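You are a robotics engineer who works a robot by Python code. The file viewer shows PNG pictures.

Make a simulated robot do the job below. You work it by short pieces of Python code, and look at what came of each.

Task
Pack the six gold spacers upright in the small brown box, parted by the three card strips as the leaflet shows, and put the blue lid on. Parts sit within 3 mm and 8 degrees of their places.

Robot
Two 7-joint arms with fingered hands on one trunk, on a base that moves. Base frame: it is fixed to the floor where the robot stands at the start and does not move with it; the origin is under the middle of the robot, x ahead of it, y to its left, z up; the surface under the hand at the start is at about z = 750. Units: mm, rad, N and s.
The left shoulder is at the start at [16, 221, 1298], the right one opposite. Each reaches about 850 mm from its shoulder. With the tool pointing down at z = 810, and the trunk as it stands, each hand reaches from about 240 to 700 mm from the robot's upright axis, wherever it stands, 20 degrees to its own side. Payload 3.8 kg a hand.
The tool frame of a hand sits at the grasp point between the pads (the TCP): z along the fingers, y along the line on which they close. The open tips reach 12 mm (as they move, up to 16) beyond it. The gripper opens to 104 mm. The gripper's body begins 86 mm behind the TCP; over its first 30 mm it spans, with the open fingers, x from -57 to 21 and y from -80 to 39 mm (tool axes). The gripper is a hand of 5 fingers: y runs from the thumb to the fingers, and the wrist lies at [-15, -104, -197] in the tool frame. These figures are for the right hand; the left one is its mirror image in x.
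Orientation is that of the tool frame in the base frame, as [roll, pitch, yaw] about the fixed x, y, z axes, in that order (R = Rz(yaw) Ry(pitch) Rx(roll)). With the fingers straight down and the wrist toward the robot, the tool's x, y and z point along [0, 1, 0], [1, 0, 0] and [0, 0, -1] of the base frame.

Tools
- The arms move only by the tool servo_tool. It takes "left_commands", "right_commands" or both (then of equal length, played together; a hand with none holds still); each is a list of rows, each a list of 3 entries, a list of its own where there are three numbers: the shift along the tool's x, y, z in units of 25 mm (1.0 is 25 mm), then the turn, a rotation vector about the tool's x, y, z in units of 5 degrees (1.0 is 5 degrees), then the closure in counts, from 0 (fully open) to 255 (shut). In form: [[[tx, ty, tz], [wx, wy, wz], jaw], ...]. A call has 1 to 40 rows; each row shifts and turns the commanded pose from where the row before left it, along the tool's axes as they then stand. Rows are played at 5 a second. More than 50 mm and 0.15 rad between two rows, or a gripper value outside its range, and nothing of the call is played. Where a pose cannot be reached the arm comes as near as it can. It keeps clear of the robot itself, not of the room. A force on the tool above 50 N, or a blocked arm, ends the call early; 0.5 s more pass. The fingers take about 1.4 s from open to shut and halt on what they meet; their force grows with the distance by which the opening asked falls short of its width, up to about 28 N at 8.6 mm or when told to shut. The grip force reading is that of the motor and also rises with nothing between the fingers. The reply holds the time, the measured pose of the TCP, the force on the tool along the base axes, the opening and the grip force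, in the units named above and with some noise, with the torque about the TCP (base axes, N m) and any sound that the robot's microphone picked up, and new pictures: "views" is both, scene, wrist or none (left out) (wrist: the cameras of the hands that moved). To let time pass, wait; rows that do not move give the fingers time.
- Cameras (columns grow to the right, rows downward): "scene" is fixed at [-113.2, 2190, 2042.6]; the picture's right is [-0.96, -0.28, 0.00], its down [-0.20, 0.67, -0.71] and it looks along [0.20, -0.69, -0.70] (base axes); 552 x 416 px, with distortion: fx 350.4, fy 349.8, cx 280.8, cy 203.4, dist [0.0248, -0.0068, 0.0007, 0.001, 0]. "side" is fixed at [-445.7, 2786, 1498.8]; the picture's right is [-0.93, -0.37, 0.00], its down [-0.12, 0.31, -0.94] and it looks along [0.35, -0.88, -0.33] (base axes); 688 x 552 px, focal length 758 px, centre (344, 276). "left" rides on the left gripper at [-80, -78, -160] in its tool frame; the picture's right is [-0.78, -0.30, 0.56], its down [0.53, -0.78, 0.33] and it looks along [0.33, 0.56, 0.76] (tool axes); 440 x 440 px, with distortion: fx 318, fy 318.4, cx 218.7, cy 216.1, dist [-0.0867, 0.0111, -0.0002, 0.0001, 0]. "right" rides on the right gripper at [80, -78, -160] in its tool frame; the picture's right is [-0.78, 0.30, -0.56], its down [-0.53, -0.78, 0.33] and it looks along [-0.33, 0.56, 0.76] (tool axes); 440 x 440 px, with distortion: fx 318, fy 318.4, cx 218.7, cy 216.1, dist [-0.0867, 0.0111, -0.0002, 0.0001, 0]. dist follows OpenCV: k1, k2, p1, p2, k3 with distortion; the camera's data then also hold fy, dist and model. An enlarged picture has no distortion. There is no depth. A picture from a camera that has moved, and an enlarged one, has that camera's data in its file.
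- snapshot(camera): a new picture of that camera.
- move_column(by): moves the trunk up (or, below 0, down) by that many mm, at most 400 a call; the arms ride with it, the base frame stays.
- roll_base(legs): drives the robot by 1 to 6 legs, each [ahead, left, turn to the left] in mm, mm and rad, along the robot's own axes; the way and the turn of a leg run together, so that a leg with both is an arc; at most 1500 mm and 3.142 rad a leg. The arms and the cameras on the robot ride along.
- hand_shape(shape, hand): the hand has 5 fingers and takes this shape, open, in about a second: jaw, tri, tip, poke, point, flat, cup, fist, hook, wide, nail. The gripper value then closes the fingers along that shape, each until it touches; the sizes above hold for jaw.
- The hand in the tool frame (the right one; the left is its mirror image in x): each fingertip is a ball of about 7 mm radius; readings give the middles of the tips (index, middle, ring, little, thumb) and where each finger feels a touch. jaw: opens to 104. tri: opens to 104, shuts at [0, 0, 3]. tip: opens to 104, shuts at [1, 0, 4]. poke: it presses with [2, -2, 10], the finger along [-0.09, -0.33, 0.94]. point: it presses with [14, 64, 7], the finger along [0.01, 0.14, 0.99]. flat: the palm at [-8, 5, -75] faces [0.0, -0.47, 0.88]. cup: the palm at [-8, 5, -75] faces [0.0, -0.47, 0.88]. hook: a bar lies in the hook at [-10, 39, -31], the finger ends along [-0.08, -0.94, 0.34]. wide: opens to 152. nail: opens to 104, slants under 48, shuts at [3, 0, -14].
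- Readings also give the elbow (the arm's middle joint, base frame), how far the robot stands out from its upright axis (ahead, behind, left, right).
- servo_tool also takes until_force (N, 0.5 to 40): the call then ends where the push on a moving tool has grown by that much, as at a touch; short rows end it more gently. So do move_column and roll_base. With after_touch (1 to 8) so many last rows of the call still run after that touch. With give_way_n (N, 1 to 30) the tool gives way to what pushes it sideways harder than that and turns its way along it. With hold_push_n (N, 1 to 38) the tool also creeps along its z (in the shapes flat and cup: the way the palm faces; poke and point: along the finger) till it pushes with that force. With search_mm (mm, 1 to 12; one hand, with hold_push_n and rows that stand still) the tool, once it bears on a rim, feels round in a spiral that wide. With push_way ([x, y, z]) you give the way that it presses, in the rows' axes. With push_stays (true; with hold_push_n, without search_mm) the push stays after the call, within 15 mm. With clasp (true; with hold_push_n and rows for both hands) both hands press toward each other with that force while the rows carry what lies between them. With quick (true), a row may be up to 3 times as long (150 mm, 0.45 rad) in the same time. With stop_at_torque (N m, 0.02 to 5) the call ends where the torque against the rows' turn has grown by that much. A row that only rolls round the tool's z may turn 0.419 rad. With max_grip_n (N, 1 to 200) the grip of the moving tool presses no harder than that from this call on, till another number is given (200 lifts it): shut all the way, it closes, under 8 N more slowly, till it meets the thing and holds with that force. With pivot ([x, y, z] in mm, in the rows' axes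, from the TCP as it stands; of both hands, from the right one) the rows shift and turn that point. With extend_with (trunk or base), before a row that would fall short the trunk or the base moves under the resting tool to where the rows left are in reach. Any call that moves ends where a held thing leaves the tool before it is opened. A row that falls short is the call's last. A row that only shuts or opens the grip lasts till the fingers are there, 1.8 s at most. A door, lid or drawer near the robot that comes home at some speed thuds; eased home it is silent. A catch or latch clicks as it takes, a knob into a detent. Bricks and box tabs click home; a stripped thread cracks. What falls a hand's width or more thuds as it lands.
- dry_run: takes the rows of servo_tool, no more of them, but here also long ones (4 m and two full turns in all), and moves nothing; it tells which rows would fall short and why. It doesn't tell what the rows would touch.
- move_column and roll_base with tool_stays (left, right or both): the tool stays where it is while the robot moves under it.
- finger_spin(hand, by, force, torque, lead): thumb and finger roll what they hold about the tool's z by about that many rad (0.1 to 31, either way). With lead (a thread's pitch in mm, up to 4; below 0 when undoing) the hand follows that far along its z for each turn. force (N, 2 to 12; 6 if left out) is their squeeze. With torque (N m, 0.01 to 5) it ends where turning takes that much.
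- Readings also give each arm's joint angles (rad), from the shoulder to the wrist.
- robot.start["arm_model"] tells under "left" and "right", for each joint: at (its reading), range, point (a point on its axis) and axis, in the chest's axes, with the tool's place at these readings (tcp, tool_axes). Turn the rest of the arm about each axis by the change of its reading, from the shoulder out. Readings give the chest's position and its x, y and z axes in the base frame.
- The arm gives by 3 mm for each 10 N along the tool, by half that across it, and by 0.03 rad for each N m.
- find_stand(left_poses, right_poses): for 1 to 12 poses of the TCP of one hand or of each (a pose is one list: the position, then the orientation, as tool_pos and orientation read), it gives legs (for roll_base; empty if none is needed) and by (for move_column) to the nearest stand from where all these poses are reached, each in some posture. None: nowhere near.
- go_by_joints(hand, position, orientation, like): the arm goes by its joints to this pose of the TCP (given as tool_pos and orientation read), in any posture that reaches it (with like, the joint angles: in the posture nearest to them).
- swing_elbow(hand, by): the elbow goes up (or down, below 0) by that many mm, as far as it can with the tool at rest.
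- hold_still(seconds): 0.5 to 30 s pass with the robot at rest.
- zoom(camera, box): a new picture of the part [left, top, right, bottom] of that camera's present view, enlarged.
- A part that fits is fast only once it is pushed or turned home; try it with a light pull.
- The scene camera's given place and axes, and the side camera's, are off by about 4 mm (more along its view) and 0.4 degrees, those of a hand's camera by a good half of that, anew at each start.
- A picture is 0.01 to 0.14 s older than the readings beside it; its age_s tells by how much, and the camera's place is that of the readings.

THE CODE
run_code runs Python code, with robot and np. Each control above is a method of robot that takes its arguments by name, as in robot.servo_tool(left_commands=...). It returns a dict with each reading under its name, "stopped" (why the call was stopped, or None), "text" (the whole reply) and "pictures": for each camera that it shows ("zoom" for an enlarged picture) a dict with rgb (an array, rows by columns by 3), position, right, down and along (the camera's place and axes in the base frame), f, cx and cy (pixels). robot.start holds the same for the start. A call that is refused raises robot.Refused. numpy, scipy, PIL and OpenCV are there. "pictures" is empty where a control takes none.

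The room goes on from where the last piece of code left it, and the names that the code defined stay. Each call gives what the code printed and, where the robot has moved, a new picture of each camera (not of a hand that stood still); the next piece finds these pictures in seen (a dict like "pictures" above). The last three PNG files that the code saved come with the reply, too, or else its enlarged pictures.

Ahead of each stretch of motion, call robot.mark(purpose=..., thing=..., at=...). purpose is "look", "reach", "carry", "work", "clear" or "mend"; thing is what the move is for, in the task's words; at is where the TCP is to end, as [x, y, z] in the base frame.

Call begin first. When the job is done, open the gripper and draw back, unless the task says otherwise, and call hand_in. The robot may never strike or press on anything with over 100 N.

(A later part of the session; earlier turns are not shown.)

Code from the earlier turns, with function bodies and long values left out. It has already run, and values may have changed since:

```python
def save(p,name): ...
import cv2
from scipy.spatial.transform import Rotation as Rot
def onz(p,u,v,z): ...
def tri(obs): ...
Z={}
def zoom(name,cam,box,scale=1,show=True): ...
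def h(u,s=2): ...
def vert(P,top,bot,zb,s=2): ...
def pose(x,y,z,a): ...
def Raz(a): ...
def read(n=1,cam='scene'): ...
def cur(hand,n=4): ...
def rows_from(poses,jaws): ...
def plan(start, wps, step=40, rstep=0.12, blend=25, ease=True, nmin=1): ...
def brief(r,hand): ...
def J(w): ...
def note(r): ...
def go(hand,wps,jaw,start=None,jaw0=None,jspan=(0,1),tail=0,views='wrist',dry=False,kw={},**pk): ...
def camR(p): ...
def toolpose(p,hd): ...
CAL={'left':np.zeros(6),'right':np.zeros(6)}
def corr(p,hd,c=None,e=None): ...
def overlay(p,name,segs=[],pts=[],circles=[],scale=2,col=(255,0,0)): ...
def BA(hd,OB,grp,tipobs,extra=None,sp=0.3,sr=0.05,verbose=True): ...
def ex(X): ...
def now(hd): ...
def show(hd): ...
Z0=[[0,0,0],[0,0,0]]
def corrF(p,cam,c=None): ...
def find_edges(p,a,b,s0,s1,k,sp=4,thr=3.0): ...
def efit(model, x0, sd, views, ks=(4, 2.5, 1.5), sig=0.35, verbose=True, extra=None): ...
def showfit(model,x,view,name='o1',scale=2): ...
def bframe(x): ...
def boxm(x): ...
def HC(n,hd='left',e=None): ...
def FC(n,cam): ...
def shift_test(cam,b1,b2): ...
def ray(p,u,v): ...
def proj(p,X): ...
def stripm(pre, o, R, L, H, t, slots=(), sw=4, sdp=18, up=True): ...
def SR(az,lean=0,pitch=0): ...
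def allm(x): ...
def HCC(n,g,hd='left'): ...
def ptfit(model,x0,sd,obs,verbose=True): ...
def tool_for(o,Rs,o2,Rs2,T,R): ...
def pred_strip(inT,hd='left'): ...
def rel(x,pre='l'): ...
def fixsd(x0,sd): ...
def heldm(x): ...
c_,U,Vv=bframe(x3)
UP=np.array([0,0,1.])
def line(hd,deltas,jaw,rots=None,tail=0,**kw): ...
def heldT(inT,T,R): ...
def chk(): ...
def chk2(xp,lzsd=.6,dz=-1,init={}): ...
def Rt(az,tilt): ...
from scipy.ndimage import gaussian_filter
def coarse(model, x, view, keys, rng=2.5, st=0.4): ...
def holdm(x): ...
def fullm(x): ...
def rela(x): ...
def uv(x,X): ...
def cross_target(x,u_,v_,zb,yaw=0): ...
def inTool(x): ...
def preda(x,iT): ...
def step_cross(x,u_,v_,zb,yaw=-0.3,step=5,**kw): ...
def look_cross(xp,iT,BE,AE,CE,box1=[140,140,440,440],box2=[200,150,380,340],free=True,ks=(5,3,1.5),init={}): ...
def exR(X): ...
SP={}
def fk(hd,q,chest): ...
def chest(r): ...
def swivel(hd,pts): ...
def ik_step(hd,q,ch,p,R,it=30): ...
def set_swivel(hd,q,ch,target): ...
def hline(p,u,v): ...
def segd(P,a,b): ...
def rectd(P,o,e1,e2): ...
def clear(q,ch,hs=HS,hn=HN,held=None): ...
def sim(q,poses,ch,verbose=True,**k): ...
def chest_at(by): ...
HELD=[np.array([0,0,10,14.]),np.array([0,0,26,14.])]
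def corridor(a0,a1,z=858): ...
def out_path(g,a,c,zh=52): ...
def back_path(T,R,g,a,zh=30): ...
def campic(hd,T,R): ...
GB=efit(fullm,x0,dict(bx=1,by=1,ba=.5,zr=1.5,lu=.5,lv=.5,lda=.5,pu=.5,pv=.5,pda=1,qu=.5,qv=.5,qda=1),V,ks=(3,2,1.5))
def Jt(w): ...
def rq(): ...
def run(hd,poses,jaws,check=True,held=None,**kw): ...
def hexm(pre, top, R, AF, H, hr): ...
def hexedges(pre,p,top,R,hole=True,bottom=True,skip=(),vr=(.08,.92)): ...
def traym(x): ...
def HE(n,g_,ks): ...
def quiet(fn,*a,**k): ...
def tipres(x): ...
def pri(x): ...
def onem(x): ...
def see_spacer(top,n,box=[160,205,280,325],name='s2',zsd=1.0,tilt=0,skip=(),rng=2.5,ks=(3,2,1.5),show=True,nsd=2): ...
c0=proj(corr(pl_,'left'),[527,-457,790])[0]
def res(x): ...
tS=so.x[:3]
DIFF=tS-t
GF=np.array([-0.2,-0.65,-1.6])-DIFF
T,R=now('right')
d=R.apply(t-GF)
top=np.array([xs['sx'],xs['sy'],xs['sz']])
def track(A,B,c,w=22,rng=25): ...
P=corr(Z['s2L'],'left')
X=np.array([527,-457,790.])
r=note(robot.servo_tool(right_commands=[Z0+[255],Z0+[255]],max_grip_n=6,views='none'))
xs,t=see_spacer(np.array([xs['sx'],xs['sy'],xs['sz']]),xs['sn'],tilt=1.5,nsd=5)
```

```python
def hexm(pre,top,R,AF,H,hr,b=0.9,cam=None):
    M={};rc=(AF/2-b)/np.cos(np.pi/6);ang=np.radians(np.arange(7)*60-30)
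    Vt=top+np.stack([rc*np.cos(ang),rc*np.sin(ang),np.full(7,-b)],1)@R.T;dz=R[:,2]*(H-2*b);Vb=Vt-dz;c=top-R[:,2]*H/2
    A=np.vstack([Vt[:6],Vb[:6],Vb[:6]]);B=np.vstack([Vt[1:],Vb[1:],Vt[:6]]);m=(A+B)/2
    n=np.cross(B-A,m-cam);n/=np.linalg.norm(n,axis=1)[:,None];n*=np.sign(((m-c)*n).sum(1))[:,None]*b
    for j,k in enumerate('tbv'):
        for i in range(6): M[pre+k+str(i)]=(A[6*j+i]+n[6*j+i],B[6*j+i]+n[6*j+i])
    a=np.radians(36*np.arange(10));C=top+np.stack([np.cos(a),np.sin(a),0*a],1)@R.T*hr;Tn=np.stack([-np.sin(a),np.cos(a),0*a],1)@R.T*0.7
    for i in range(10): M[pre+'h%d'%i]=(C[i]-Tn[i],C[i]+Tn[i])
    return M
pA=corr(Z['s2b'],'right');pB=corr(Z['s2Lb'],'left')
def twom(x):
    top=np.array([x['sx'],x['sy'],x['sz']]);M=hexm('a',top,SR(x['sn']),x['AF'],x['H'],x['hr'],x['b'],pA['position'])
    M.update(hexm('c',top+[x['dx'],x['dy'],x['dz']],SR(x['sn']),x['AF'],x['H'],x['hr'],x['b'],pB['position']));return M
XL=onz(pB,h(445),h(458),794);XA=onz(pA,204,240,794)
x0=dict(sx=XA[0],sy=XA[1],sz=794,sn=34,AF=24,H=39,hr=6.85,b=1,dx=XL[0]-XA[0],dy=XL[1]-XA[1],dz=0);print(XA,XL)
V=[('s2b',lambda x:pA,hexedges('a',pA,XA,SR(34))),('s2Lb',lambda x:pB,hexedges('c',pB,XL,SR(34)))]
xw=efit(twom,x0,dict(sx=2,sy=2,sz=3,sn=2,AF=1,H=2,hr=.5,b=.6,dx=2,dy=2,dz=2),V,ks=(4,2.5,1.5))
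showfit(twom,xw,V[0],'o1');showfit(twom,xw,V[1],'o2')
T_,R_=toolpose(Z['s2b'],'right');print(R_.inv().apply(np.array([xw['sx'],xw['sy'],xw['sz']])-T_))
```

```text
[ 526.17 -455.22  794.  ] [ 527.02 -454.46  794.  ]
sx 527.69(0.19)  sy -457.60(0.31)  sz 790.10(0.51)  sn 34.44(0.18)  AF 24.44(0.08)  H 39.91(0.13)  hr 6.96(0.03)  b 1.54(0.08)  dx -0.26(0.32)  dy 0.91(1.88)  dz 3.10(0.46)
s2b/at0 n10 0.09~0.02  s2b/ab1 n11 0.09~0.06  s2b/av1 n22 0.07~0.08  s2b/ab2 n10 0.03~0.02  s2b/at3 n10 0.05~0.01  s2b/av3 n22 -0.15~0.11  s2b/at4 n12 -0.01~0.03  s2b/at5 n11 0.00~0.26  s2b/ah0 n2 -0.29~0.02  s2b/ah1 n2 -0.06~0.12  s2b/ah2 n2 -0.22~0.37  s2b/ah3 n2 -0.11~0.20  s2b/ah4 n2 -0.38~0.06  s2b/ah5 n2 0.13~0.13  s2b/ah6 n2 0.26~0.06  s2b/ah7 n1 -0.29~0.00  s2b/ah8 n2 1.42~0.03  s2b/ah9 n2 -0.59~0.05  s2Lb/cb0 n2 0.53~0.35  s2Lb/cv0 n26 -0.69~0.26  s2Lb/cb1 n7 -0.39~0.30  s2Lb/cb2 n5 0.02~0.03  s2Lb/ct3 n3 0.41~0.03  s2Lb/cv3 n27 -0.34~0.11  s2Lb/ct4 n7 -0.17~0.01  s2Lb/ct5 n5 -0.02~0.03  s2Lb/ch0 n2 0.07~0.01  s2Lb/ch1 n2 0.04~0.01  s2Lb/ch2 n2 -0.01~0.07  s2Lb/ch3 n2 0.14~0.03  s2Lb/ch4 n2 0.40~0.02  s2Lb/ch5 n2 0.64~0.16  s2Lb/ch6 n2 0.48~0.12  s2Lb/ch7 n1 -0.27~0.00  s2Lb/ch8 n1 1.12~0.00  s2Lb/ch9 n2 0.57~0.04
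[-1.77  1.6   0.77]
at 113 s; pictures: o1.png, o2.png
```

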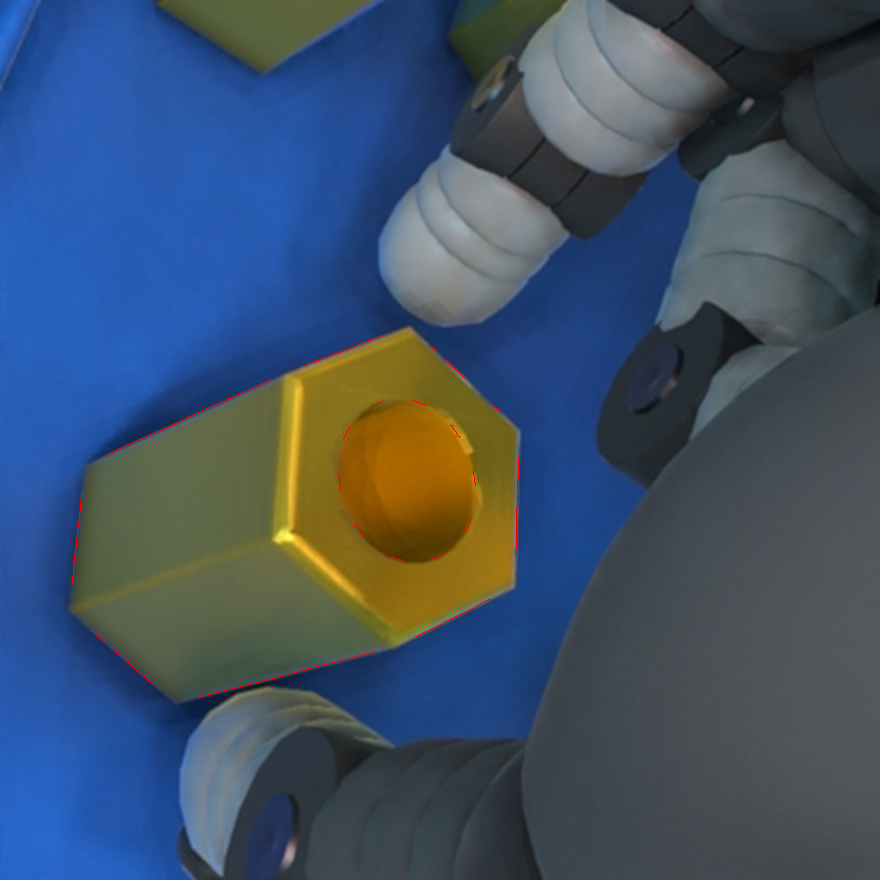

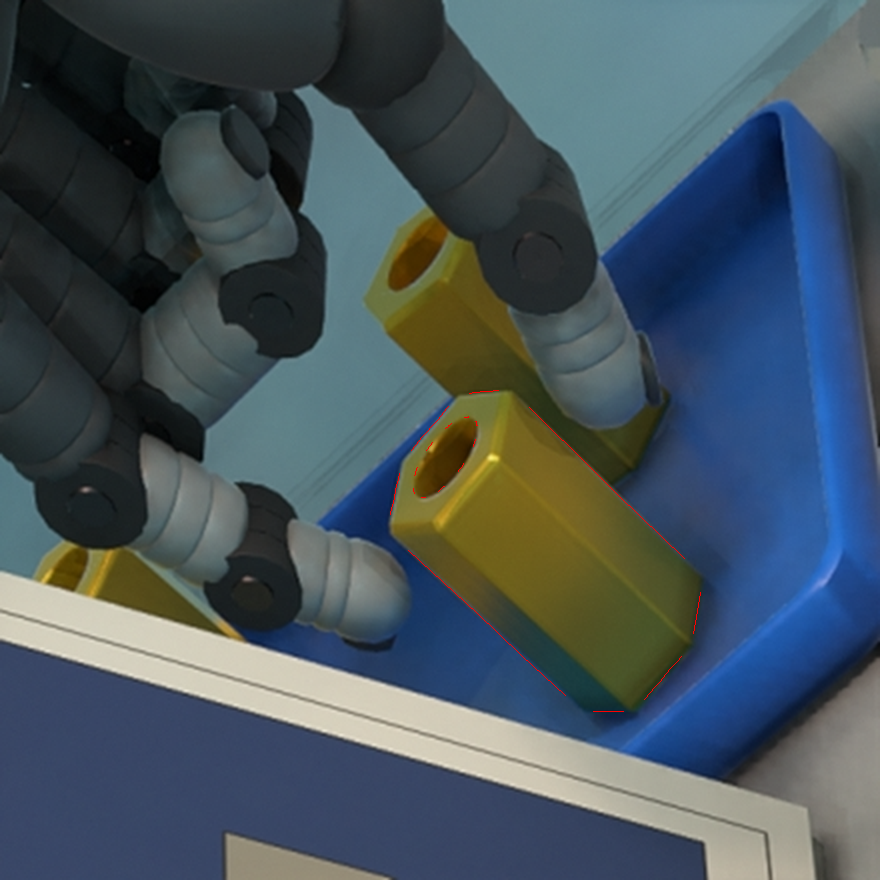

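```python
kk=0.976;HX=dict(AF=24.44*kk,H=39.91*kk,hr=6.96*kk,b=1.5)
def see_spacer(top,n,box=[160,205,280,325],name='s2',zsd=1.0,tilt=0,skip=(),rng=2.5,ks=(3,2,1.5),show=True,nsd=2,init={},new=True):
    if new: zoom(name,'right',box,2,show=False)
    cf=HC(name,'right');x0=dict(sx=top[0],sy=top[1],sz=top[2],sn=n,sl=0,sp=0);x0.update(init);cam=cf(x0)['position']
    onem=lambda x:hexm('s',np.array([x['sx'],x['sy'],x['sz']]),SR(x['sn'],x['sl'],x['sp']),cam=cam,**HX)
    v=(name,cf,hexedges('s',cf(x0),top,SR(n),skip=skip))
    x0=coarse(onem,x0,v,[('sx','sy')],rng=rng)
    x,txt=quiet(efit,onem,x0,dict(sx=1.5,sy=1.5,sz=zsd,sn=nsd,sl=tilt,sp=tilt),[v],ks=ks);print(txt.split('\n')[0])
    T,R=toolpose(Z[name],'right');t=R.inv().apply(np.array([x['sx'],x['sy'],x['sz']])-T);M=R.as_matrix()
    print('top in tool',t,'phi %.1f'%((np.degrees(np.arctan2(M[1,1],M[0,1]))-x['sn']+30)%60-30))
    if show: showfit(onem,x,v,'o1')
    return x,t
_=see_spacer(np.array([526.2,-455.2,794]),34,name='s2b',new=False,show=False)
xs,t=see_spacer(np.array([xs['sx'],xs['sy'],794.3]),37,tilt=1,nsd=4,skip=('v3',),show=False)
cells={(i,j):np.array([392.2,26.8,0])+U*23.5*i+Vv*47*j for i in (-1,1) for j in (-1,0,1)}
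AZP=33.0
def carry(k,cl,hover=46):
    T,R=now('right');c=cells[cl]+UP*800-Raz(AZP).apply([-0.3,-1.8,0])
    robot.mark(purpose='carry',thing='gold spacer',at=c.round(1).tolist())
    M=R.as_matrix();a=np.degrees(np.arctan2(M[1,1],M[0,1]))
    p1=[(T,R),(T+UP*4,R),(T+UP*14,R),(T+UP*30,R)]
    wp=out_path(T,a,c,hover);wp[0]=(T+UP*68,R)
    poses=p1+plan(p1[-1],wp,step=40,blend=45)[1:]
    return run('right',poses,255,held=HELD)
r=carry(5,(1,1))
print(r['right_ft_force'])
zoom('t1','right',[60,150,330,420],2)
zoom('t1L','left',[190,80,300,190],2)
```

```text
sx 526.26(0.03)  sy -455.23(0.06)  sz 793.93(0.10)  sn 34.44(0.18)
top in tool [ 0.19 -0.36 -3.05] phi 11.9
sx 525.58(0.06)  sy -455.06(0.12)  sz 794.23(0.18)  sn 37.41(0.21)  sl 0.09(0.05)  sp -0.10(0.09)
top in tool [-0.42 -1.63 -1.51] phi 8.9
side 81 elbow back 125 iPIP leaf 27 iDIP stem 32 tMCP post 113 fore table 111 elbow lid 107 fore | jmarg 0.41 2 e 0.000 sw 11
t 122.0 stopped None pos [421.3, 67.1, 848.4] az 33.13 z-axis [0.19 0.19] F [0.7, -0.5, -1.3] w 19.3 grip 6.3 elbow [189.7, -261.6, 911.1]
right now [421.58  67.51 847.37] az 33.13 zaxis [0.02 0.41]
[-0.2, 16.8, 4.2] [-1.1, -18.2, 2.9] [[1.2, 12.3, 4.3], None, None, None, [-1.4, -13.1, 2.7]]
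[0.7, -0.5, -1.3]
at 124 s; pictures: scene, right, side, t1.png, t1L.png
```

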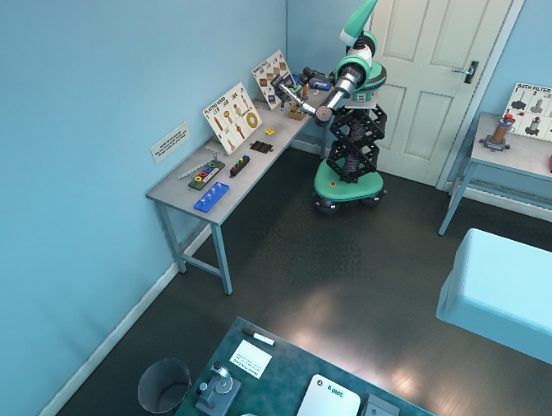

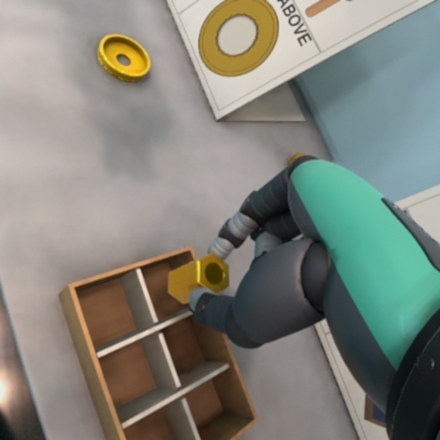

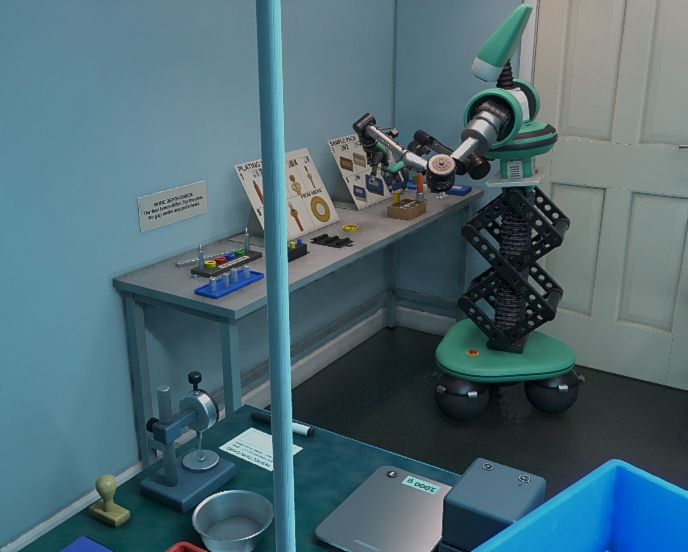

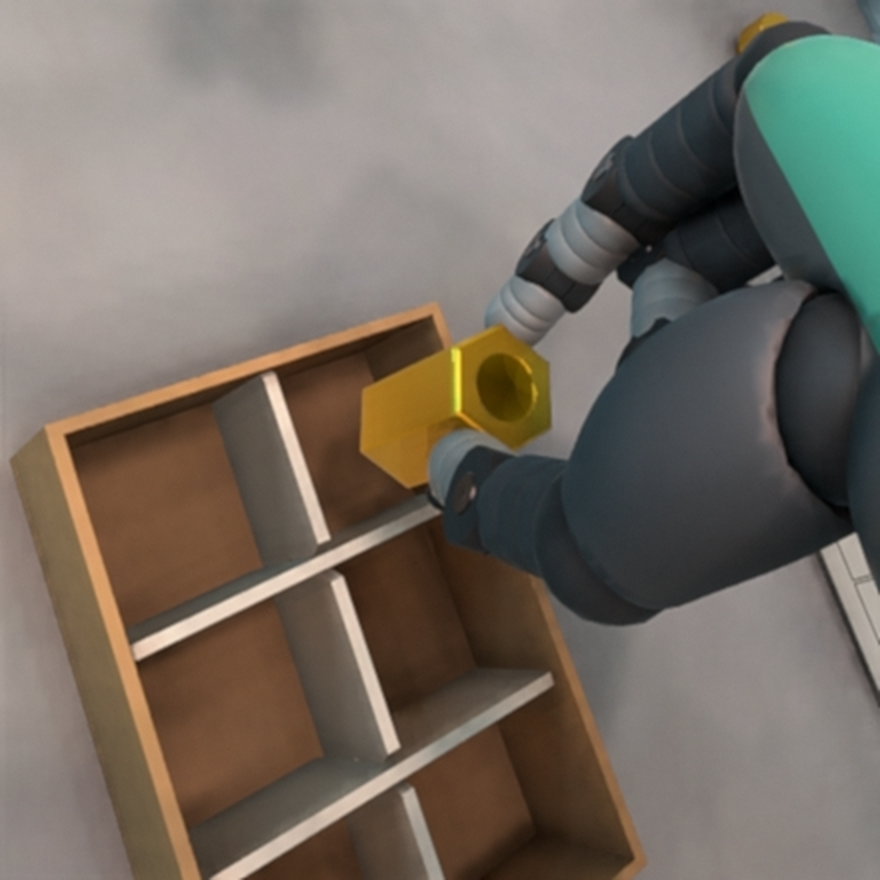

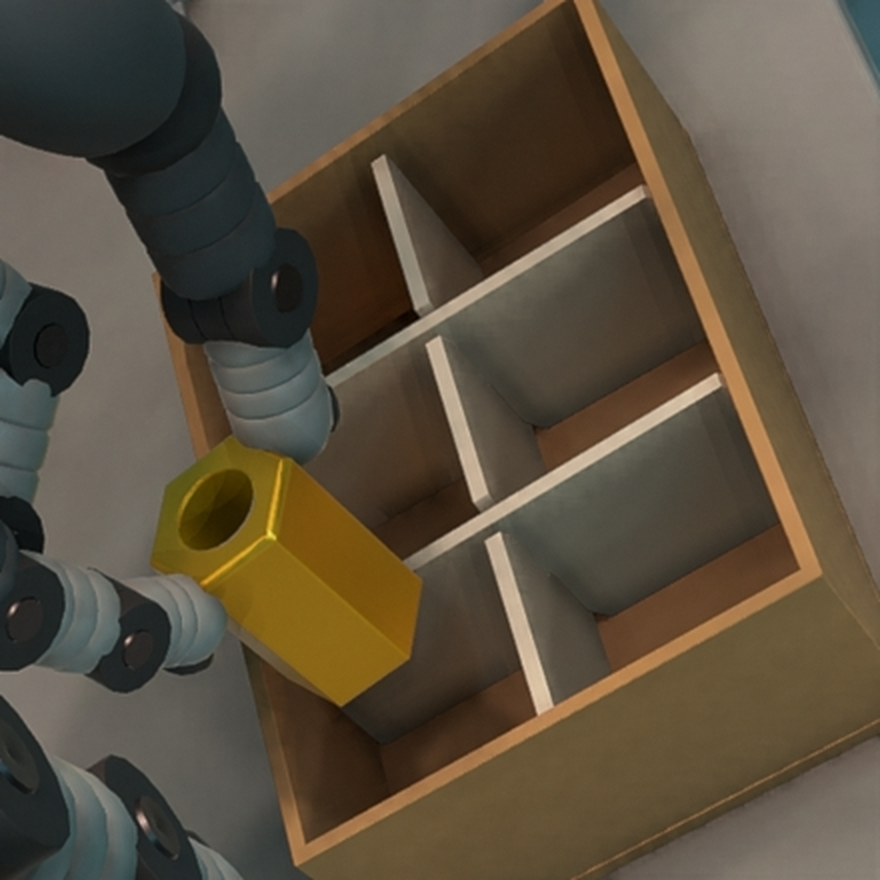

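```python
CAPS=[((0,17,4),(1,27,-11),9),((1,27,-11),(4,35,-36),11),((4,35,-36),(8,28,-82),13),((0,-19,3),(0,-28,-20),10.5),((0,-28,-20),(0,-42,-52),13),((0,-42,-52),(0,-45,-95),23),
((-11,32,-38),(-9,-4,-45),13),((-11,32,-40),(-11,28,-85),13),((-28,30,-42),(-26,-6,-52),13),((-28,30,-42),(-28,26,-85),13),((-45,28,-48),(-37,-6,-60),13),((-45,28,-48),(-45,24,-90),13),((-15,10,-100),(-15,-60,-150),42)]
def hidden(cam,X,caps,x=None):
    D=X-cam;Ln=np.linalg.norm(D,axis=1);D=D/Ln[:,None];hid=np.zeros(len(X),bool)
    for a,b,r in caps:
        for P in np.linspace(a,b,max(2,int(np.linalg.norm(b-a)/5))):
            s=D@(P-cam);hid|=(s<Ln+3)&(s>0)&(np.linalg.norm(P-cam-D*s[:,None],axis=1)<r)
    if x is not None:
        c,u,v=bframe(x);cu=lambda P:((P-c)@u,(P-c)@v);a0,b0=cu(X);ins=(abs(a0)<45.6)&(abs(b0)<69.1)
        for zz,strip in ((x['zr'],False),(x['zr']-3.8,True)):
            low=X[:,2]<zz-0.6;Q=X+D*((zz-X[:,2])/D[:,2])[:,None];a1,b1=cu(Q)
            if not strip: hid|=low&ins&((abs(a1)>44.5)|(abs(b1)>68))
            else: hid|=low&ins&((a1*np.sign(a0)<2.8)|(np.where(abs(b0)<23.5,abs(b1)>20.7,b1*np.sign(b0)<26.3)))
    return hid
def visible(M,el,cam,caps,x=None,n=12):
    X=np.vstack([M[e][0]+np.outer(np.linspace(a,b,n),M[e][1]-M[e][0]) for e,a,b in el]);H=hidden(cam,X,caps,x).reshape(-1,n);out=[]
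    for (e,a,b),hd in zip(el,H):
        s=np.linspace(a,b,n);i=0
        while i<n:
            if hd[i]: i+=1;continue
            j=i
            while j+1<n and not hd[j+1]: j+=1
            if j-i>=2: out.append((e,s[i],s[j]))
            i=j+1
    return out
GRID=[('oR',.03,.97),('iR',.03,.97),('oN',.03,.97),('iN',.03,.97),('oL',.03,.97),('iL',.03,.97),('oF',.03,.97),('iF',.03,.97)]+[('lt'+f,a,b) for f in 'FN' for a,b in ((.06,.28),(.39,.6),(.72,.93))]+[(k+'t'+f,a,b) for k in 'pq' for f in 'FN' for a,b in ((.07,.45),(.55,.93))]
PLACED={}
def see_place(xp,tin,phi,held=True,top=None,showL=True,showR=True,verbose=False,boxR=None,zsd=1.5):
    T,R=now('right');M_=R.as_matrix();az=np.degrees(np.arctan2(M_[1,1],M_[0,1]))
    if held: top=T+R.apply(tin);n0=az-phi
    else: n0=phi
    pr=corr(robot.snapshot(camera='right')['pictures']['right'],'right');q=proj(pr,[top,top-UP*30]).mean(0)
    zoom('pR','right',boxR or [40,150,330,440],2,show=False);zoom('pRs','right',[int(q[0]-55),int(q[1]-55),int(q[0]+55),int(q[1]+55)],2,show=False)
    pl=corr(robot.snapshot(camera='left')['pictures']['left'],'left');q=proj(pl,[top,top-UP*25]).mean(0)
    zoom('pL','left',[195,65,315,200],2,show=False);zoom('pLs','left',[int(q[0]-33),int(q[1]-33),int(q[0]+33),int(q[1]+33)],2,show=False)
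    x0=dict(xp,sx=top[0],sy=top[1],sz=top[2],sn=n0,sl=0,sp=0,ex=0,ey=0,ez=0,fx=0,fy=0,fz=0)
    camR_=pr['position'];camL_=pl['position']
    def model(x):
        M=fullm(x);tp=np.array([x['sx'],x['sy'],x['sz']]);Rs=SR(x['sn'],x['sl'],x['sp'])
        M.update(hexm('r',tp,Rs,cam=camR_,**HX));M.update(hexm('s',tp,Rs,cam=camL_,**HX));return M
    def cam(n,hd,e):
        p=corr(Z[n],hd)
        def f(x):
            q=dict(p,position=p['position']+np.array([x[e+'x'],x[e+'y'],x[e+'z']]))
            if e=='e' and 'r0' in x:
                D=Rot.from_rotvec(np.radians([x['r0'],x['r1'],x['r2']]));q.update(right=D.apply(p['right']),down=D.apply(p['down']),along=D.apply(p['along']),position=T+D.apply(q['position']-T))
            return q
        return f
    caps=[(T+R.apply(a),T+R.apply(b),r_) for a,b,r_ in CAPS];scap=[(top-UP*9,top-UP*30,16.5)]
    c,u,v=bframe(x0);ocap=[(c+u*a+v*b+UP*(x0['zr']-10),c+u*a+v*b+UP*(x0['zr']-12),14) for a,b,_ in PLACED.values()]
    M=model(x0);Rs=SR(n0)
    vR=('pR',cam('pR','right','e'),visible(M,GRID,camR_,caps+scap));vL=('pL',cam('pL','left','f'),visible(M,GRID,camL_,caps+scap))
    vRs=('pRs',cam('pRs','right','e'),visible(M,hexedges('r',pr,top,Rs),camR_,caps,x0));vLs=('pLs',cam('pLs','left','f'),visible(M,hexedges('s',pl,top,Rs),camL_,caps,x0))
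    # coarse: camera shifts from the box, then the spacer
    y=coarse(model,x0,vR,[('bx','by')],rng=3.2);x0['ex']=x0['bx']-y['bx'];x0['ey']=x0['by']-y['by']
    y=coarse(model,x0,vL,[('bx','by')],rng=3.2);x0['fx']=x0['bx']-y['bx'];x0['fy']=x0['by']-y['by']
    x0.update(r0=0,r1=0,r2=0)
    sd=dict(ba=.4,ex=1.5,ey=1.5,ez=1.5,fx=1.5,fy=1.5,fz=1.5,r0=.15,r1=.15,r2=.2,lu=.3,lda=.3,pv=.3,pda=.7,qv=.3,qda=.7)
    x0,txt=quiet(efit,lambda x:fullm(x),x0,sd,[vR,vL],ks=(3,1.5))
    if held: x0['sx']+=x0['ex'];x0['sy']+=x0['ey'];x0['sz']+=x0['ez']
    if verbose: print(txt)
    x0=coarse(model,x0,vRs,[('sx','sy')],rng=2.4,st=.3)
    x1,txt=quiet(efit,model,x0,dict(sx=1.5,sy=1.5,sz=zsd,sn=4,sl=1.5 if held else 0,sp=1.5 if held else 0),[vRs],ks=(4,2.5,1.5))
    x,txt=quiet(efit,model,x1,dict(sx=1.5,sy=1.5,sz=zsd,sn=4,sl=1.5 if held else 0,sp=1.5 if held else 0),[vRs,vLs],ks=(6,3,1.5))
    if verbose: print(txt)
    c,u,v=bframe(x)
    for nm,y in (('right only',x1),('both',x)):
        tp=np.array([y['sx'],y['sy'],y['sz']]);bt=tp-SR(y['sn'],y['sl'],y['sp'])[:,2]*39
        print(nm,'top',uv(y,tp),'bottom',uv(y,bt),'flats off leaflet %.1f'%((y['sn']-y['ba']-30+30)%60-30),'tilt %.1f %.1f'%(y['sl'],y['sp']))
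    e=np.array([x['ex'],x['ey'],x['ez']]);x['tin']=R.inv().apply(tp-e-T);x['phi']=(az-x['sn']+30)%60-30
    print('box yaw %.2f'%x['ba'],'R off',e,'L off',np.array([x['fx'],x['fy'],x['fz']]),'strips',np.array([x[k] for k in ('lu','lda','pv','pda','qv','qda')]),'tin',x['tin'],'phi %.1f'%x['phi'])
    if showR: showfit(model,x,('pR',vR[1],vR[2]+vRs[2]),'o1')
    if showL: showfit(model,x,('pLs',vLs[1],vL[2]+vLs[2]),'o2')
    return x
GB.update(bx=392.2,by=26.8,zr=796.5,ba=-10.45)
xp=see_place(GB,t,9,verbose=True)
```

```text
ba -10.40(0.04)  lu -0.25(0.04)  lda -0.60(0.05)  pv -23.18(0.05)  pda -2.26(0.10)  qv 24.12(0.05)  qda -0.10(0.10)  ex -0.38(0.12)  ey 1.59(0.10)  ez 3.01(0.20)  fx 1.36(0.03)  fy -1.95(0.14)  fz -0.58(0.14)  r0 -0.01(0.10)  r1 0.14(0.13)  r2 -0.11(0.05)
pR/oR n16 0.02~0.15  pR/iR n17 0.08~0.07  pR/oN n61 0.11~0.03  pR/iN n61 0.00~0.06  pR/oL n44 0.05~0.04  pR/iL n41 -0.18~0.02  pR/ltF n17 -0.23~0.05  pR/ltF n15 -0.37~0.03  pR/ltF n14 -0.25~0.02  pR/ltN n17 0.10~0.04  pR/ltN n15 0.15~0.02  pR/ltN n14 0.16~0.02  pR/ptF n20 -0.12~0.02  pR/ptF n10 -0.17~0.02  pR/ptN n20 0.24~0.02  pR/ptN n8 0.13~0.02  pR/qtF n19 -0.17~0.02  pR/qtF n8 -0.22~0.03  pR/qtN n19 0.27~0.04  pR/qtN n8 0.15~0.06  pL/oR n32 -0.02~0.04  pL/iR n30 0.12~0.08  pL/oN n61 -0.01~0.07  pL/iN n58 -0.05~0.06  pL/oL n57 0.12~0.13  pL/iL n53 -0.08~0.02  pL/oF n9 -0.06~0.02  pL/oF n17 -0.19~0.12  pL/iF n11 0.12~0.10  pL/ltF n11 -0.06~0.01  pL/ltF n12 -0.03~0.02  pL/ltF n13 -0.04~0.02  pL/ltN n11 0.12~0.01  pL/ltN n12 0.09~0.03  pL/ltN n13 0.06~0.01  pL/ptF n19 -0.20~0.02  pL/ptF n6 -0.16~0.02  pL/ptN n19 0.06~0.08  pL/ptN n5 0.29~0.03  pL/qtF n21 -0.10~0.02  pL/qtF n3 -0.10~0.01  pL/qtN n21 0.09~0.05  pL/qtN n3 0.20~0.00

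sx 421.18(0.04)  sy 67.83(0.02)  sz 850.39(0.04)  sn 25.30(0.24)  sl 0.82(0.06)  sp 1.70(0.07)
pRs/rt0 n10 -0.33~0.20  pRs/rt1 n10 0.33~0.17  pRs/rb2 n12 0.25~0.11  pRs/rv2 n23 0.13~0.36  pRs/rb3 n11 -0.01~0.02  pRs/rt5 n11 -0.69~0.04  pRs/rh0 n2 0.09~0.03  pRs/rh1 n2 -0.68~0.29  pRs/rh2 n2 -0.37~0.06  pRs/rh3 n2 -0.15~0.01  pRs/rh4 n2 -0.12~0.07  pRs/rh5 n2 -0.03~0.12  pRs/rh6 n2 -0.34~0.14  pRs/rh7 n2 0.32~0.08  pRs/rh8 n2 0.37~0.09  pRs/rh9 n1 0.06~0.00  pLs/sb0 n3 0.33~0.98  pLs/sb2 n10 -0.32~0.08  pLs/st3 n1 0.04~0.00  pLs/sv3 n1 -0.93~0.00  pLs/st4 n4 0.22~0.11  pLs/st5 n9 -1.62~0.06  pLs/sh2 n1 0.17~0.00  pLs/sh3 n2 0.56~0.48  pLs/sh7 n2 -0.26~0.35  pLs/sh8 n1 0.87~0.00  pLs/sh9 n1 -1.44~0.00

right only top [20.71 45.58 96.25] bottom [19.74 46.17 57.27] flats off leaflet 5.6 tilt 0.7 1.5
both top [21.09 45.59 95.69] bottom [19.96 46.21 56.71] flats off leaflet 5.7 tilt 0.8 1.7
box yaw -10.40 R off [-0.38  1.59  3.01] L off [ 1.36 -1.95 -0.58] strips [ -0.25  -0.6  -23.18  -2.26  24.12  -0.1 ] tin [-0.9  -0.73 -0.13] phi 7.8
at 129 s; pictures: o1.png, o2.png
```

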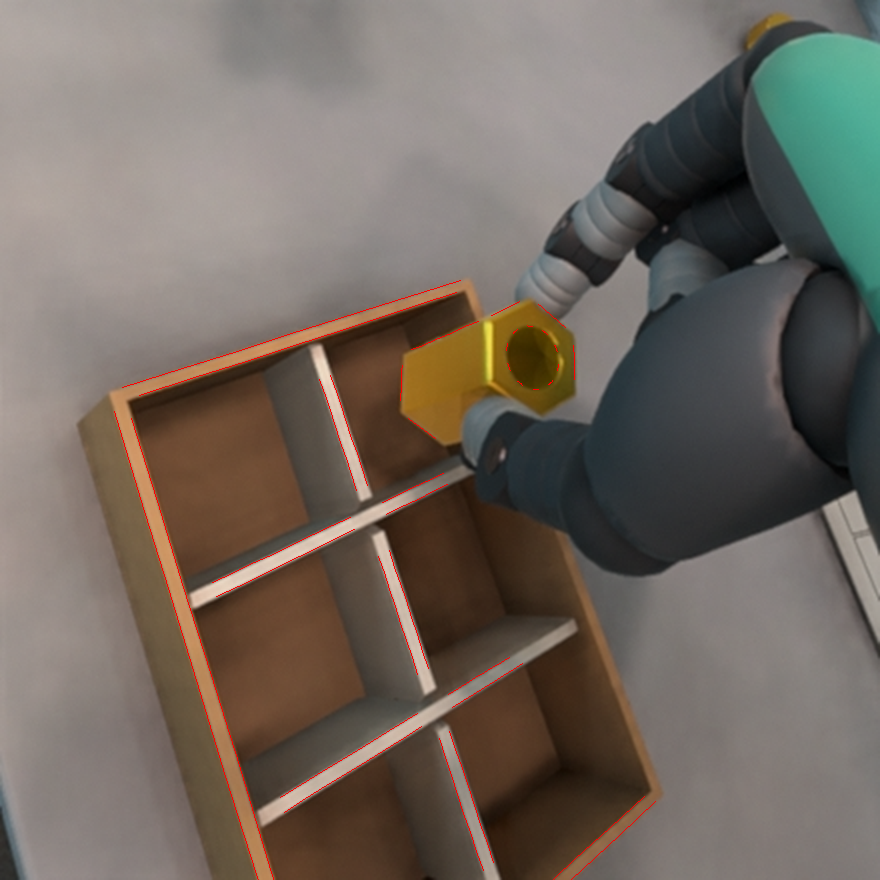

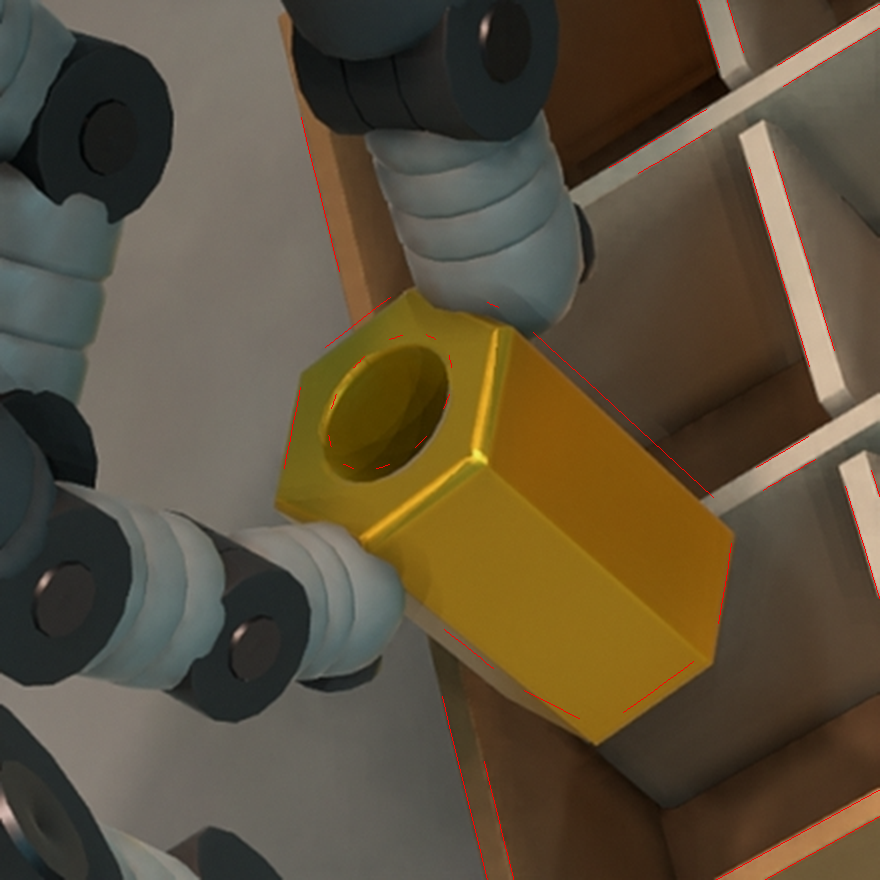

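```python
def edge_score(p,M,el):
    img=p['rgb'].astype(float)
    if 'gx' not in p or True:
        gx=gaussian_filter(img,(1,1,0),order=(0,1,0));gy=gaussian_filter(img,(1,1,0),order=(1,0,0))
    def f(M):
        X=np.vstack([M[e][0]+np.outer(np.linspace(a,b,2 if 'h' in e else 6),M[e][1]-M[e][0]) for e,a,b in el]);D=np.vstack([np.tile(M[e][1]-M[e][0],(2 if 'h' in e else 6,1)) for e,a,b in el])
        q=proj(p,X);t=proj(p,X+D*1e-3)-q;t/=np.linalg.norm(t,axis=1)[:,None];iq=np.clip(np.round(q).astype(int),0,img.shape[0]-1)
        return np.sqrt(np.linalg.norm(-gx[iq[:,1],iq[:,0]]*t[:,1:]+gy[iq[:,1],iq[:,0]]*t[:,:1],axis=1)).sum()
    return f
T,R=now('right');caps=[(T+R.apply(a),T+R.apply(b),r_) for a,b,r_ in CAPS]
pr=corr(Z['pRs'],'right');D=Rot.from_rotvec(np.radians([xp['r0'],xp['r1'],xp['r2']]));pr=dict(pr,right=D.apply(pr['right']),down=D.apply(pr['down']),along=D.apply(pr['along']),position=T+D.apply(pr['position']+[xp['ex'],xp['ey'],xp['ez']]-T))
pl=corr(Z['pLs'],'left');pl['position']=pl['position']+[xp['fx'],xp['fy'],xp['fz']]
def m2(x):
    tp=np.array([x['sx'],x['sy'],x['sz']]);Rs=SR(x['sn'],x['sl'],x['sp']);hx=dict(AF=x['AF'],H=x['H'],hr=x['hr'],b=x['b'])
    M=hexm('r',tp,Rs,cam=pr['position'],**hx);M.update(hexm('s',tp,Rs,cam=pl['position'],**hx));return M
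x0=dict(xp,**HX);tp=np.array([x0['sx'],x0['sy'],x0['sz']]);Rs=SR(x0['sn'])
eR=visible(m2(x0),hexedges('r',pr,tp,Rs),pr['position'],caps);eL=visible(m2(x0),hexedges('s',pl,tp,Rs),pl['position'],caps)
f=edge_score(pl,None,eL);sc=[]
for k in np.arange(0.985,1.03,0.001):
    y=dict(x0,AF=HX['AF']*k,H=HX['H']*k,hr=HX['hr']*k);y['sx'],y['sy'],y['sz']=pr['position']+(tp-pr['position'])*k;sc.append((f(m2(y)),k,y))
print([(round(a),round(b,3)) for a,b,_ in sc[::3]]);_,k,y=max(sc,key=lambda s:s[0]);print(k)
V=[('pRs',lambda x:pr,eR),('pLs',lambda x:pl,eL)]
y=efit(m2,y,dict(sx=1,sy=1,sz=1,sn=3,sl=1,sp=1,AF=.5,H=1,hr=.3,b=.3),V,ks=(4,2.5,1.5));showfit(m2,y,V[0],'o1');showfit(m2,y,V[1],'o2')
tp=np.array([y['sx'],y['sy'],y['sz']]);print(uv(y,tp),R.inv().apply(tp-np.array([xp['ex'],xp['ey'],xp['ez']])-T),R.inv().apply([xp['ex'],xp['ey'],xp['ez']]))
```

```text
[(100, np.float64(0.985)), (113, np.float64(0.988)), (125, np.float64(0.991)), (146, np.float64(0.994)), (156, np.float64(0.997)), (157, np.float64(1.0)), (181, np.float64(1.003)), (214, np.float64(1.006)), (239, np.float64(1.009)), (206, np.float64(1.012)), (127, np.float64(1.015)), (94, np.float64(1.018)), (82, np.float64(1.021)), (78, np.float64(1.024)), (80, np.float64(1.027)), (91, np.float64(1.03))]
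1.009
sx 422.21(0.03)  sy 67.59(0.03)  sz 849.11(0.04)  sn 25.11(0.22)  sl 0.47(0.06)  sp 1.20(0.07)  AF 24.29(0.06)  H 39.68(0.08)  hr 6.94(0.02)  b 1.98(0.09)
pRs/rt0 n8 0.15~0.14  pRs/rb1 n10 -0.04~0.03  pRs/rv1 n17 -0.01~0.15  pRs/rb2 n9 -1.47~0.04  pRs/rb3 n11 -0.97~0.03  pRs/rt5 n12 0.03~0.08  pRs/rh0 n2 0.30~0.98  pRs/rh1 n2 0.08~0.32  pRs/rh2 n2 -0.21~0.05  pRs/rh3 n2 -0.20~0.05  pRs/rh4 n2 -0.21~0.04  pRs/rh5 n2 0.01~0.02  pRs/rh6 n2 0.04~0.11  pRs/rh7 n2 1.43~0.02  pRs/rh8 n2 -0.93~0.08  pRs/rh9 n2 -0.19~0.17  pLs/sb0 n7 0.02~0.02  pLs/sv0 n7 0.11~0.01  pLs/sb1 n10 0.01~0.02  pLs/sb2 n9 0.17~0.04  pLs/st3 n1 -0.11~0.00  pLs/sv3 n29 0.13~0.09  pLs/st4 n2 -0.81~0.04  pLs/sh0 n2 0.52~0.36  pLs/sh1 n1 1.45~0.00  pLs/sh2 n2 0.16~0.03  pLs/sh3 n2 0.20~0.04  pLs/sh4 n1 1.56~0.00  pLs/sh5 n2 0.40~0.26  pLs/sh6 n2 0.07~0.26  pLs/sh7 n2 0.06~0.15  pLs/sh8 n2 0.11~0.07  pLs/sh9 n2 -1.15~0.16
[22.15 45.54 94.41] [-1.67  0.    1.16] [ 1.56  0.57 -3.  ]
at 131 s; pictures: o1.png, o2.png
```

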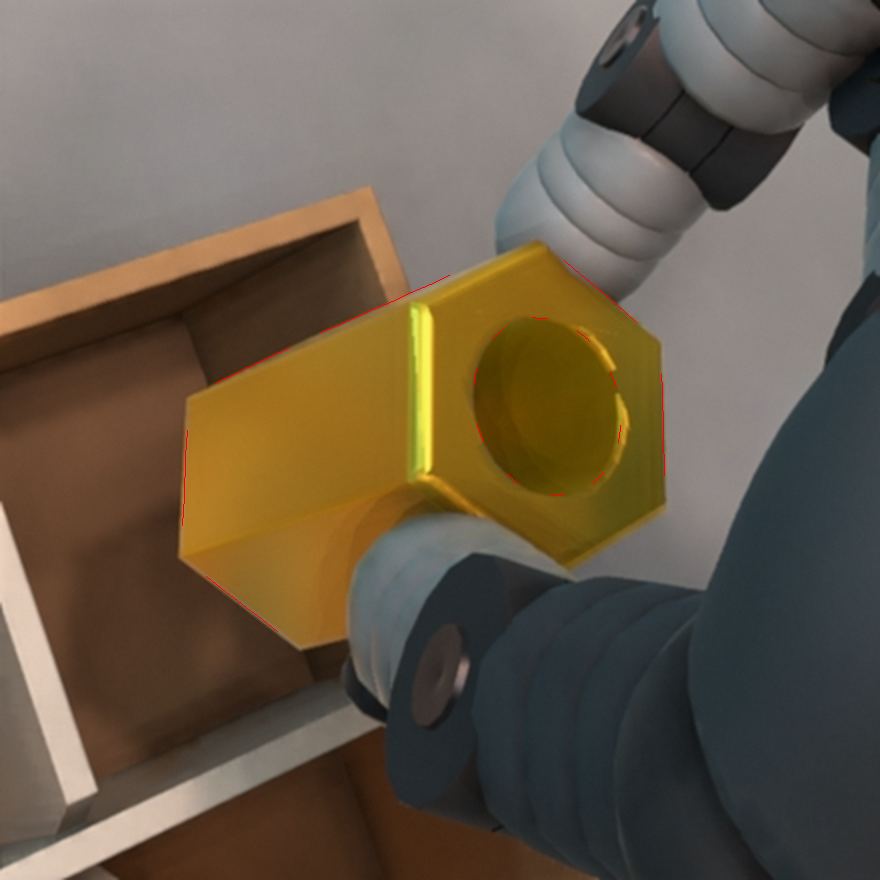

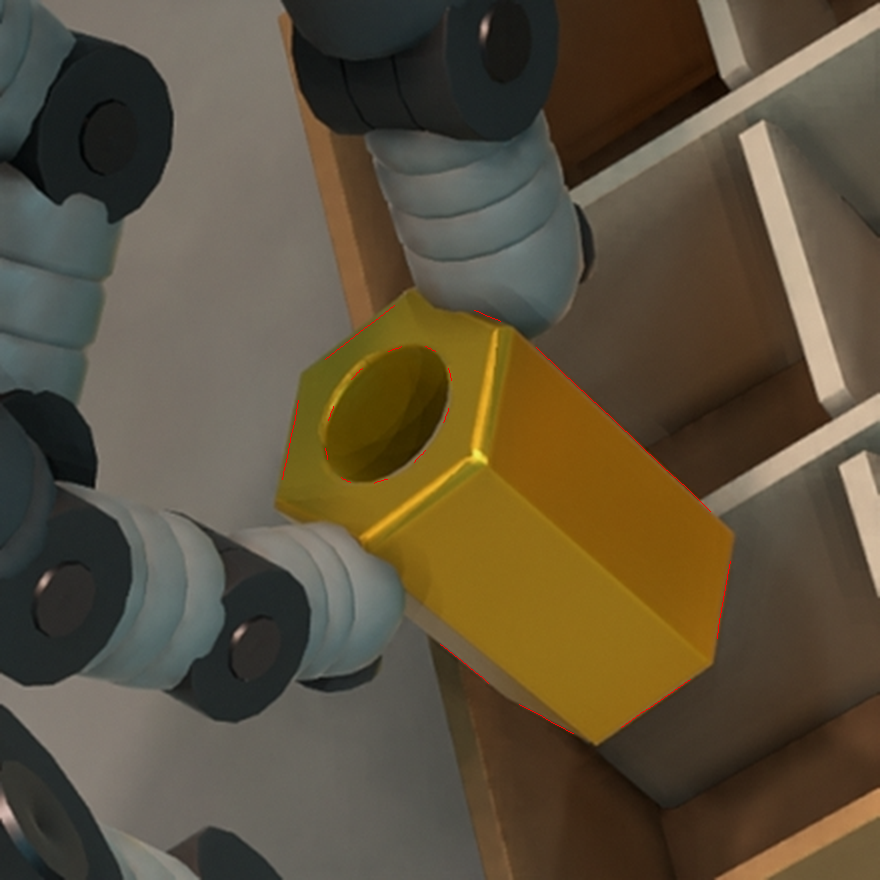

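```python
CAL['right'][:3]+=np.array([1.1,-1.05,-2.2]);kk=1.014;HX=dict(AF=23.85*kk,H=38.95*kk,hr=6.79*kk,b=1.6)
for k in SP: SP[k]=(np.r_[SP[k][0][:2]+[-1.2,0.6],794.8],SP[k][1])
def see_place(xp,tin,phi,held=True,top=None,showL=True,showR=True,verbose=False,boxR=None,tilt=(0,0)):
    T,R=now('right');M_=R.as_matrix();az=np.degrees(np.arctan2(M_[1,1],M_[0,1]))
    if held: top=T+R.apply(tin);n0=az-phi
    else: n0=phi
    pr=corr(robot.snapshot(camera='right')['pictures']['right'],'right');q=proj(pr,[top,top-UP*30]).mean(0)
    zoom('pR','right',boxR or [40,150,330,440],2,show=False);zoom('pRs','right',[int(q[0]-55),int(q[1]-55),int(q[0]+55),int(q[1]+55)],2,show=False)
    pl=corr(robot.snapshot(camera='left')['pictures']['left'],'left');q=proj(pl,[top,top-UP*15]).mean(0)
    zoom('pL','left',[195,65,315,200],2,show=False);zoom('pLs','left',[int(q[0]-33),int(q[1]-33),int(q[0]+33),int(q[1]+33)],2,show=False)
    x0=dict(xp,sx=top[0],sy=top[1],sz=top[2],sn=n0,sl=tilt[0],sp=tilt[1],ex=0,ey=0,ez=0,r0=0,r1=0,r2=0)
    camR_=pr['position'];camL_=pl['position']
    def hexes(x):
        tp=np.array([x['sx'],x['sy'],x['sz']]);Rs=SR(x['sn'],x['sl'],x['sp']);M=hexm('r',tp,Rs,cam=camR_,**HX);M.update(hexm('s',tp,Rs,cam=camL_,**HX));return M
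    def model(x): return {**fullm(x),**hexes(x)}
    def cam(n,hd,e):
        p=corr(Z[n],hd)
        def f(x):
            q=dict(p,position=p['position']+np.array([x[e+'x'],x[e+'y'],x[e+'z']]))
            if e=='e':
                D=Rot.from_rotvec(np.radians([x['r0'],x['r1'],x['r2']]));q.update(right=D.apply(p['right']),down=D.apply(p['down']),along=D.apply(p['along']),position=T+D.apply(q['position']-T))
            return q
        return f
    caps=[(T+R.apply(a),T+R.apply(b),r_) for a,b,r_ in CAPS];scap=[(top-UP*9,top-UP*30,16.5)]
    M=model(x0);Rs=SR(n0)
    vR=('pR',cam('pR','right','e'),visible(M,GRID,camR_,caps+(scap if top[2]>xp['zr']+12 else [(top-UP*6,top-UP*7,15)])))
    vL=('pL',cam('pL','left','f'),visible(M,GRID,camL_,caps+(scap if top[2]>xp['zr']+12 else [(top-UP*6,top-UP*7,15)])))
    vRs=('pRs',cam('pRs','right','e'),visible(M,hexedges('r',pr,top,Rs),camR_,caps,x0));vLs=('pLs',cam('pLs','left','f'),visible(M,hexedges('s',pl,top,Rs),camL_,caps,x0))
    # the left camera stands still, so it tells where the box is; the right camera's place is then fitted to the box
    x0=coarse(fullm,x0,vL,[('bx','by')],rng=2.0)
    x0,txt=quiet(efit,fullm,x0,dict(bx=1,by=1,ba=.6,lu=.3,lda=.3,pv=.3,pda=.7,qv=.3,qda=.7),[vL],ks=(3,1.5))
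    y=coarse(fullm,x0,vR,[('bx','by')],rng=3.2);x0['ex']=x0['bx']-y['bx'];x0['ey']=x0['by']-y['by']
    x0,txt=quiet(efit,fullm,x0,dict(ex=1.5,ey=1.5,ez=1.2,r0=.1,r1=.1,r2=.2),[vR],ks=(3,2,1.5))
    if verbose: print(txt)
    if held: x0['sx']+=x0['ex'];x0['sy']+=x0['ey'];x0['sz']+=x0['ez']
    x0=coarse(hexes,x0,vRs,[('sx','sy')],rng=2.4 if held else 4,st=.3)
    ts=1.0 if held else 0
    x1,txt=quiet(efit,hexes,x0,dict(sx=1.5,sy=1.5,sz=.3 if held else .02,sn=4,sl=ts,sp=ts),[vRs],ks=(4,2.5,1.5))
    x2=x1
    if held:
        f=edge_score(vLs[1](x1),None,vLs[2]);tp=np.array([x1['sx'],x1['sy'],x1['sz']]);w=tp-camR_;w/=np.linalg.norm(w)
        cand=[dict(x1,sx=tp[0]+w[0]*d,sy=tp[1]+w[1]*d,sz=tp[2]+w[2]*d) for d in np.arange(-4,4.01,.2)];x2=max(cand,key=lambda y:f(hexes(y)))
    x,txt=quiet(efit,hexes,x2,dict(sx=1,sy=1,sz=1 if held else .3,sn=3,sl=ts,sp=ts),[vRs,vLs],ks=(4,2.5,1.5))
    if verbose: print(txt)
    for nm,y in (('right only',x1),('both',x)):
        tp=np.array([y['sx'],y['sy'],y['sz']]);bt=tp-SR(y['sn'],y['sl'],y['sp'])[:,2]*39.5
        print(nm,'top',uv(y,tp),'bottom',uv(y,bt),'flats off leaflet %.1f'%((y['sn']-y['ba']-30+30)%60-30),'tilt %.1f %.1f'%(y['sl'],y['sp']))
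    e=np.array([x['ex'],x['ey'],x['ez']]);x['tin']=R.inv().apply(tp-e-T);x['phi']=(az-x['sn']+30)%60-30;x['mid']=uv(x,(tp+bt)/2);x['bot']=uv(x,bt)[2];x['off']=(x['sn']-x['ba'])%60-30
    print('box',np.array([x['bx'],x['by'],x['ba']]),'R off',e,'strips',np.array([x[k] for k in ('lu','lda','pv','pda','qv','qda')]),'tin',x['tin'],'phi %.1f'%x['phi'])
    if showR: showfit(model,x,('pR',vR[1],vR[2]+vRs[2]),'o1')
    if showL: showfit(model,x,('pLs',vLs[1],vL[2]+vLs[2]),'o2')
    return x
def lower(x,uvt,bot,dyaw=0,step=12):
    T,R=now('right');c,u,v=bframe(x);d=u*(uvt[0]-x['mid'][0])+v*(uvt[1]-x['mid'][1])+UP*(bot-x['bot']);Rn=Rot.from_rotvec([0,0,np.radians(dyaw)])*R
    wp=[(T+d,Rn)] if abs(d[2])<12 else [(T+d*np.array([1,1,.45]),Rn),(T+d,Rn)]
    poses=plan((T,R),wp,step=step,blend=6,nmin=2)
    return run('right',poses+[poses[-1]],255,check=False,until_force=3)
xp=see_place(xp,np.array([-.57,-1.05,-1.04]),8,tilt=(.5,1.2),showL=False,showR=False)
r=lower(xp,(23.0,46.6),12,dyaw=-1.5)
xp=see_place(xp,xp['tin'],xp['phi'],tilt=(xp['sl'],xp['sp']))
```

```text
right only top [22.01 45.53 94.43] bottom [21.08 46.05 54.94] flats off leaflet 5.5 tilt 0.7 1.4
both top [22.31 45.46 93.99] bottom [21.41 46.06 54.51] flats off leaflet 6.2 tilt 0.5 1.5
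box [392.22  26.69 -10.41] R off [1.06 1.12 0.89] strips [ -0.28  -0.61 -23.2   -2.17  24.11  -0.05] tin [-0.75 -0.93 -0.54] phi 7.4
t 141.0 stopped None pos [424.0, 70.3, 804.6] az 32.04 z-axis [-0.11  0.34] F [-0.7, 0.3, -1.0] w 22.1 grip 5.7 elbow [176.3, -263.0, 900.1]
right now [422.91  71.58 805.94] az 31.99 zaxis [-0.11  0.35]
[0.0, 15.6, 4.0] [-0.1, -18.9, 3.3] [[0.8, 12.7, 4.6], None, None, None, [-0.6, -12.8, 3.1]]
right only top [23.14 48.99 51.19] bottom [22.9  49.55 11.7 ] flats off leaflet 4.9 tilt -0.2 0.9
both top [22.9  49.01 51.44] bottom [21.96 49.48 11.96] flats off leaflet 5.0 tilt 0.7 1.3
box [392.2   26.78 -10.43] R off [ 1.38  0.23 -0.96] strips [ -0.31  -0.63 -23.15  -2.04  24.15   0.05] tin [-0.48 -1.16 -0.96] phi 7.4
at 145 s; pictures: scene, right, side, o1.png, o2.png
```

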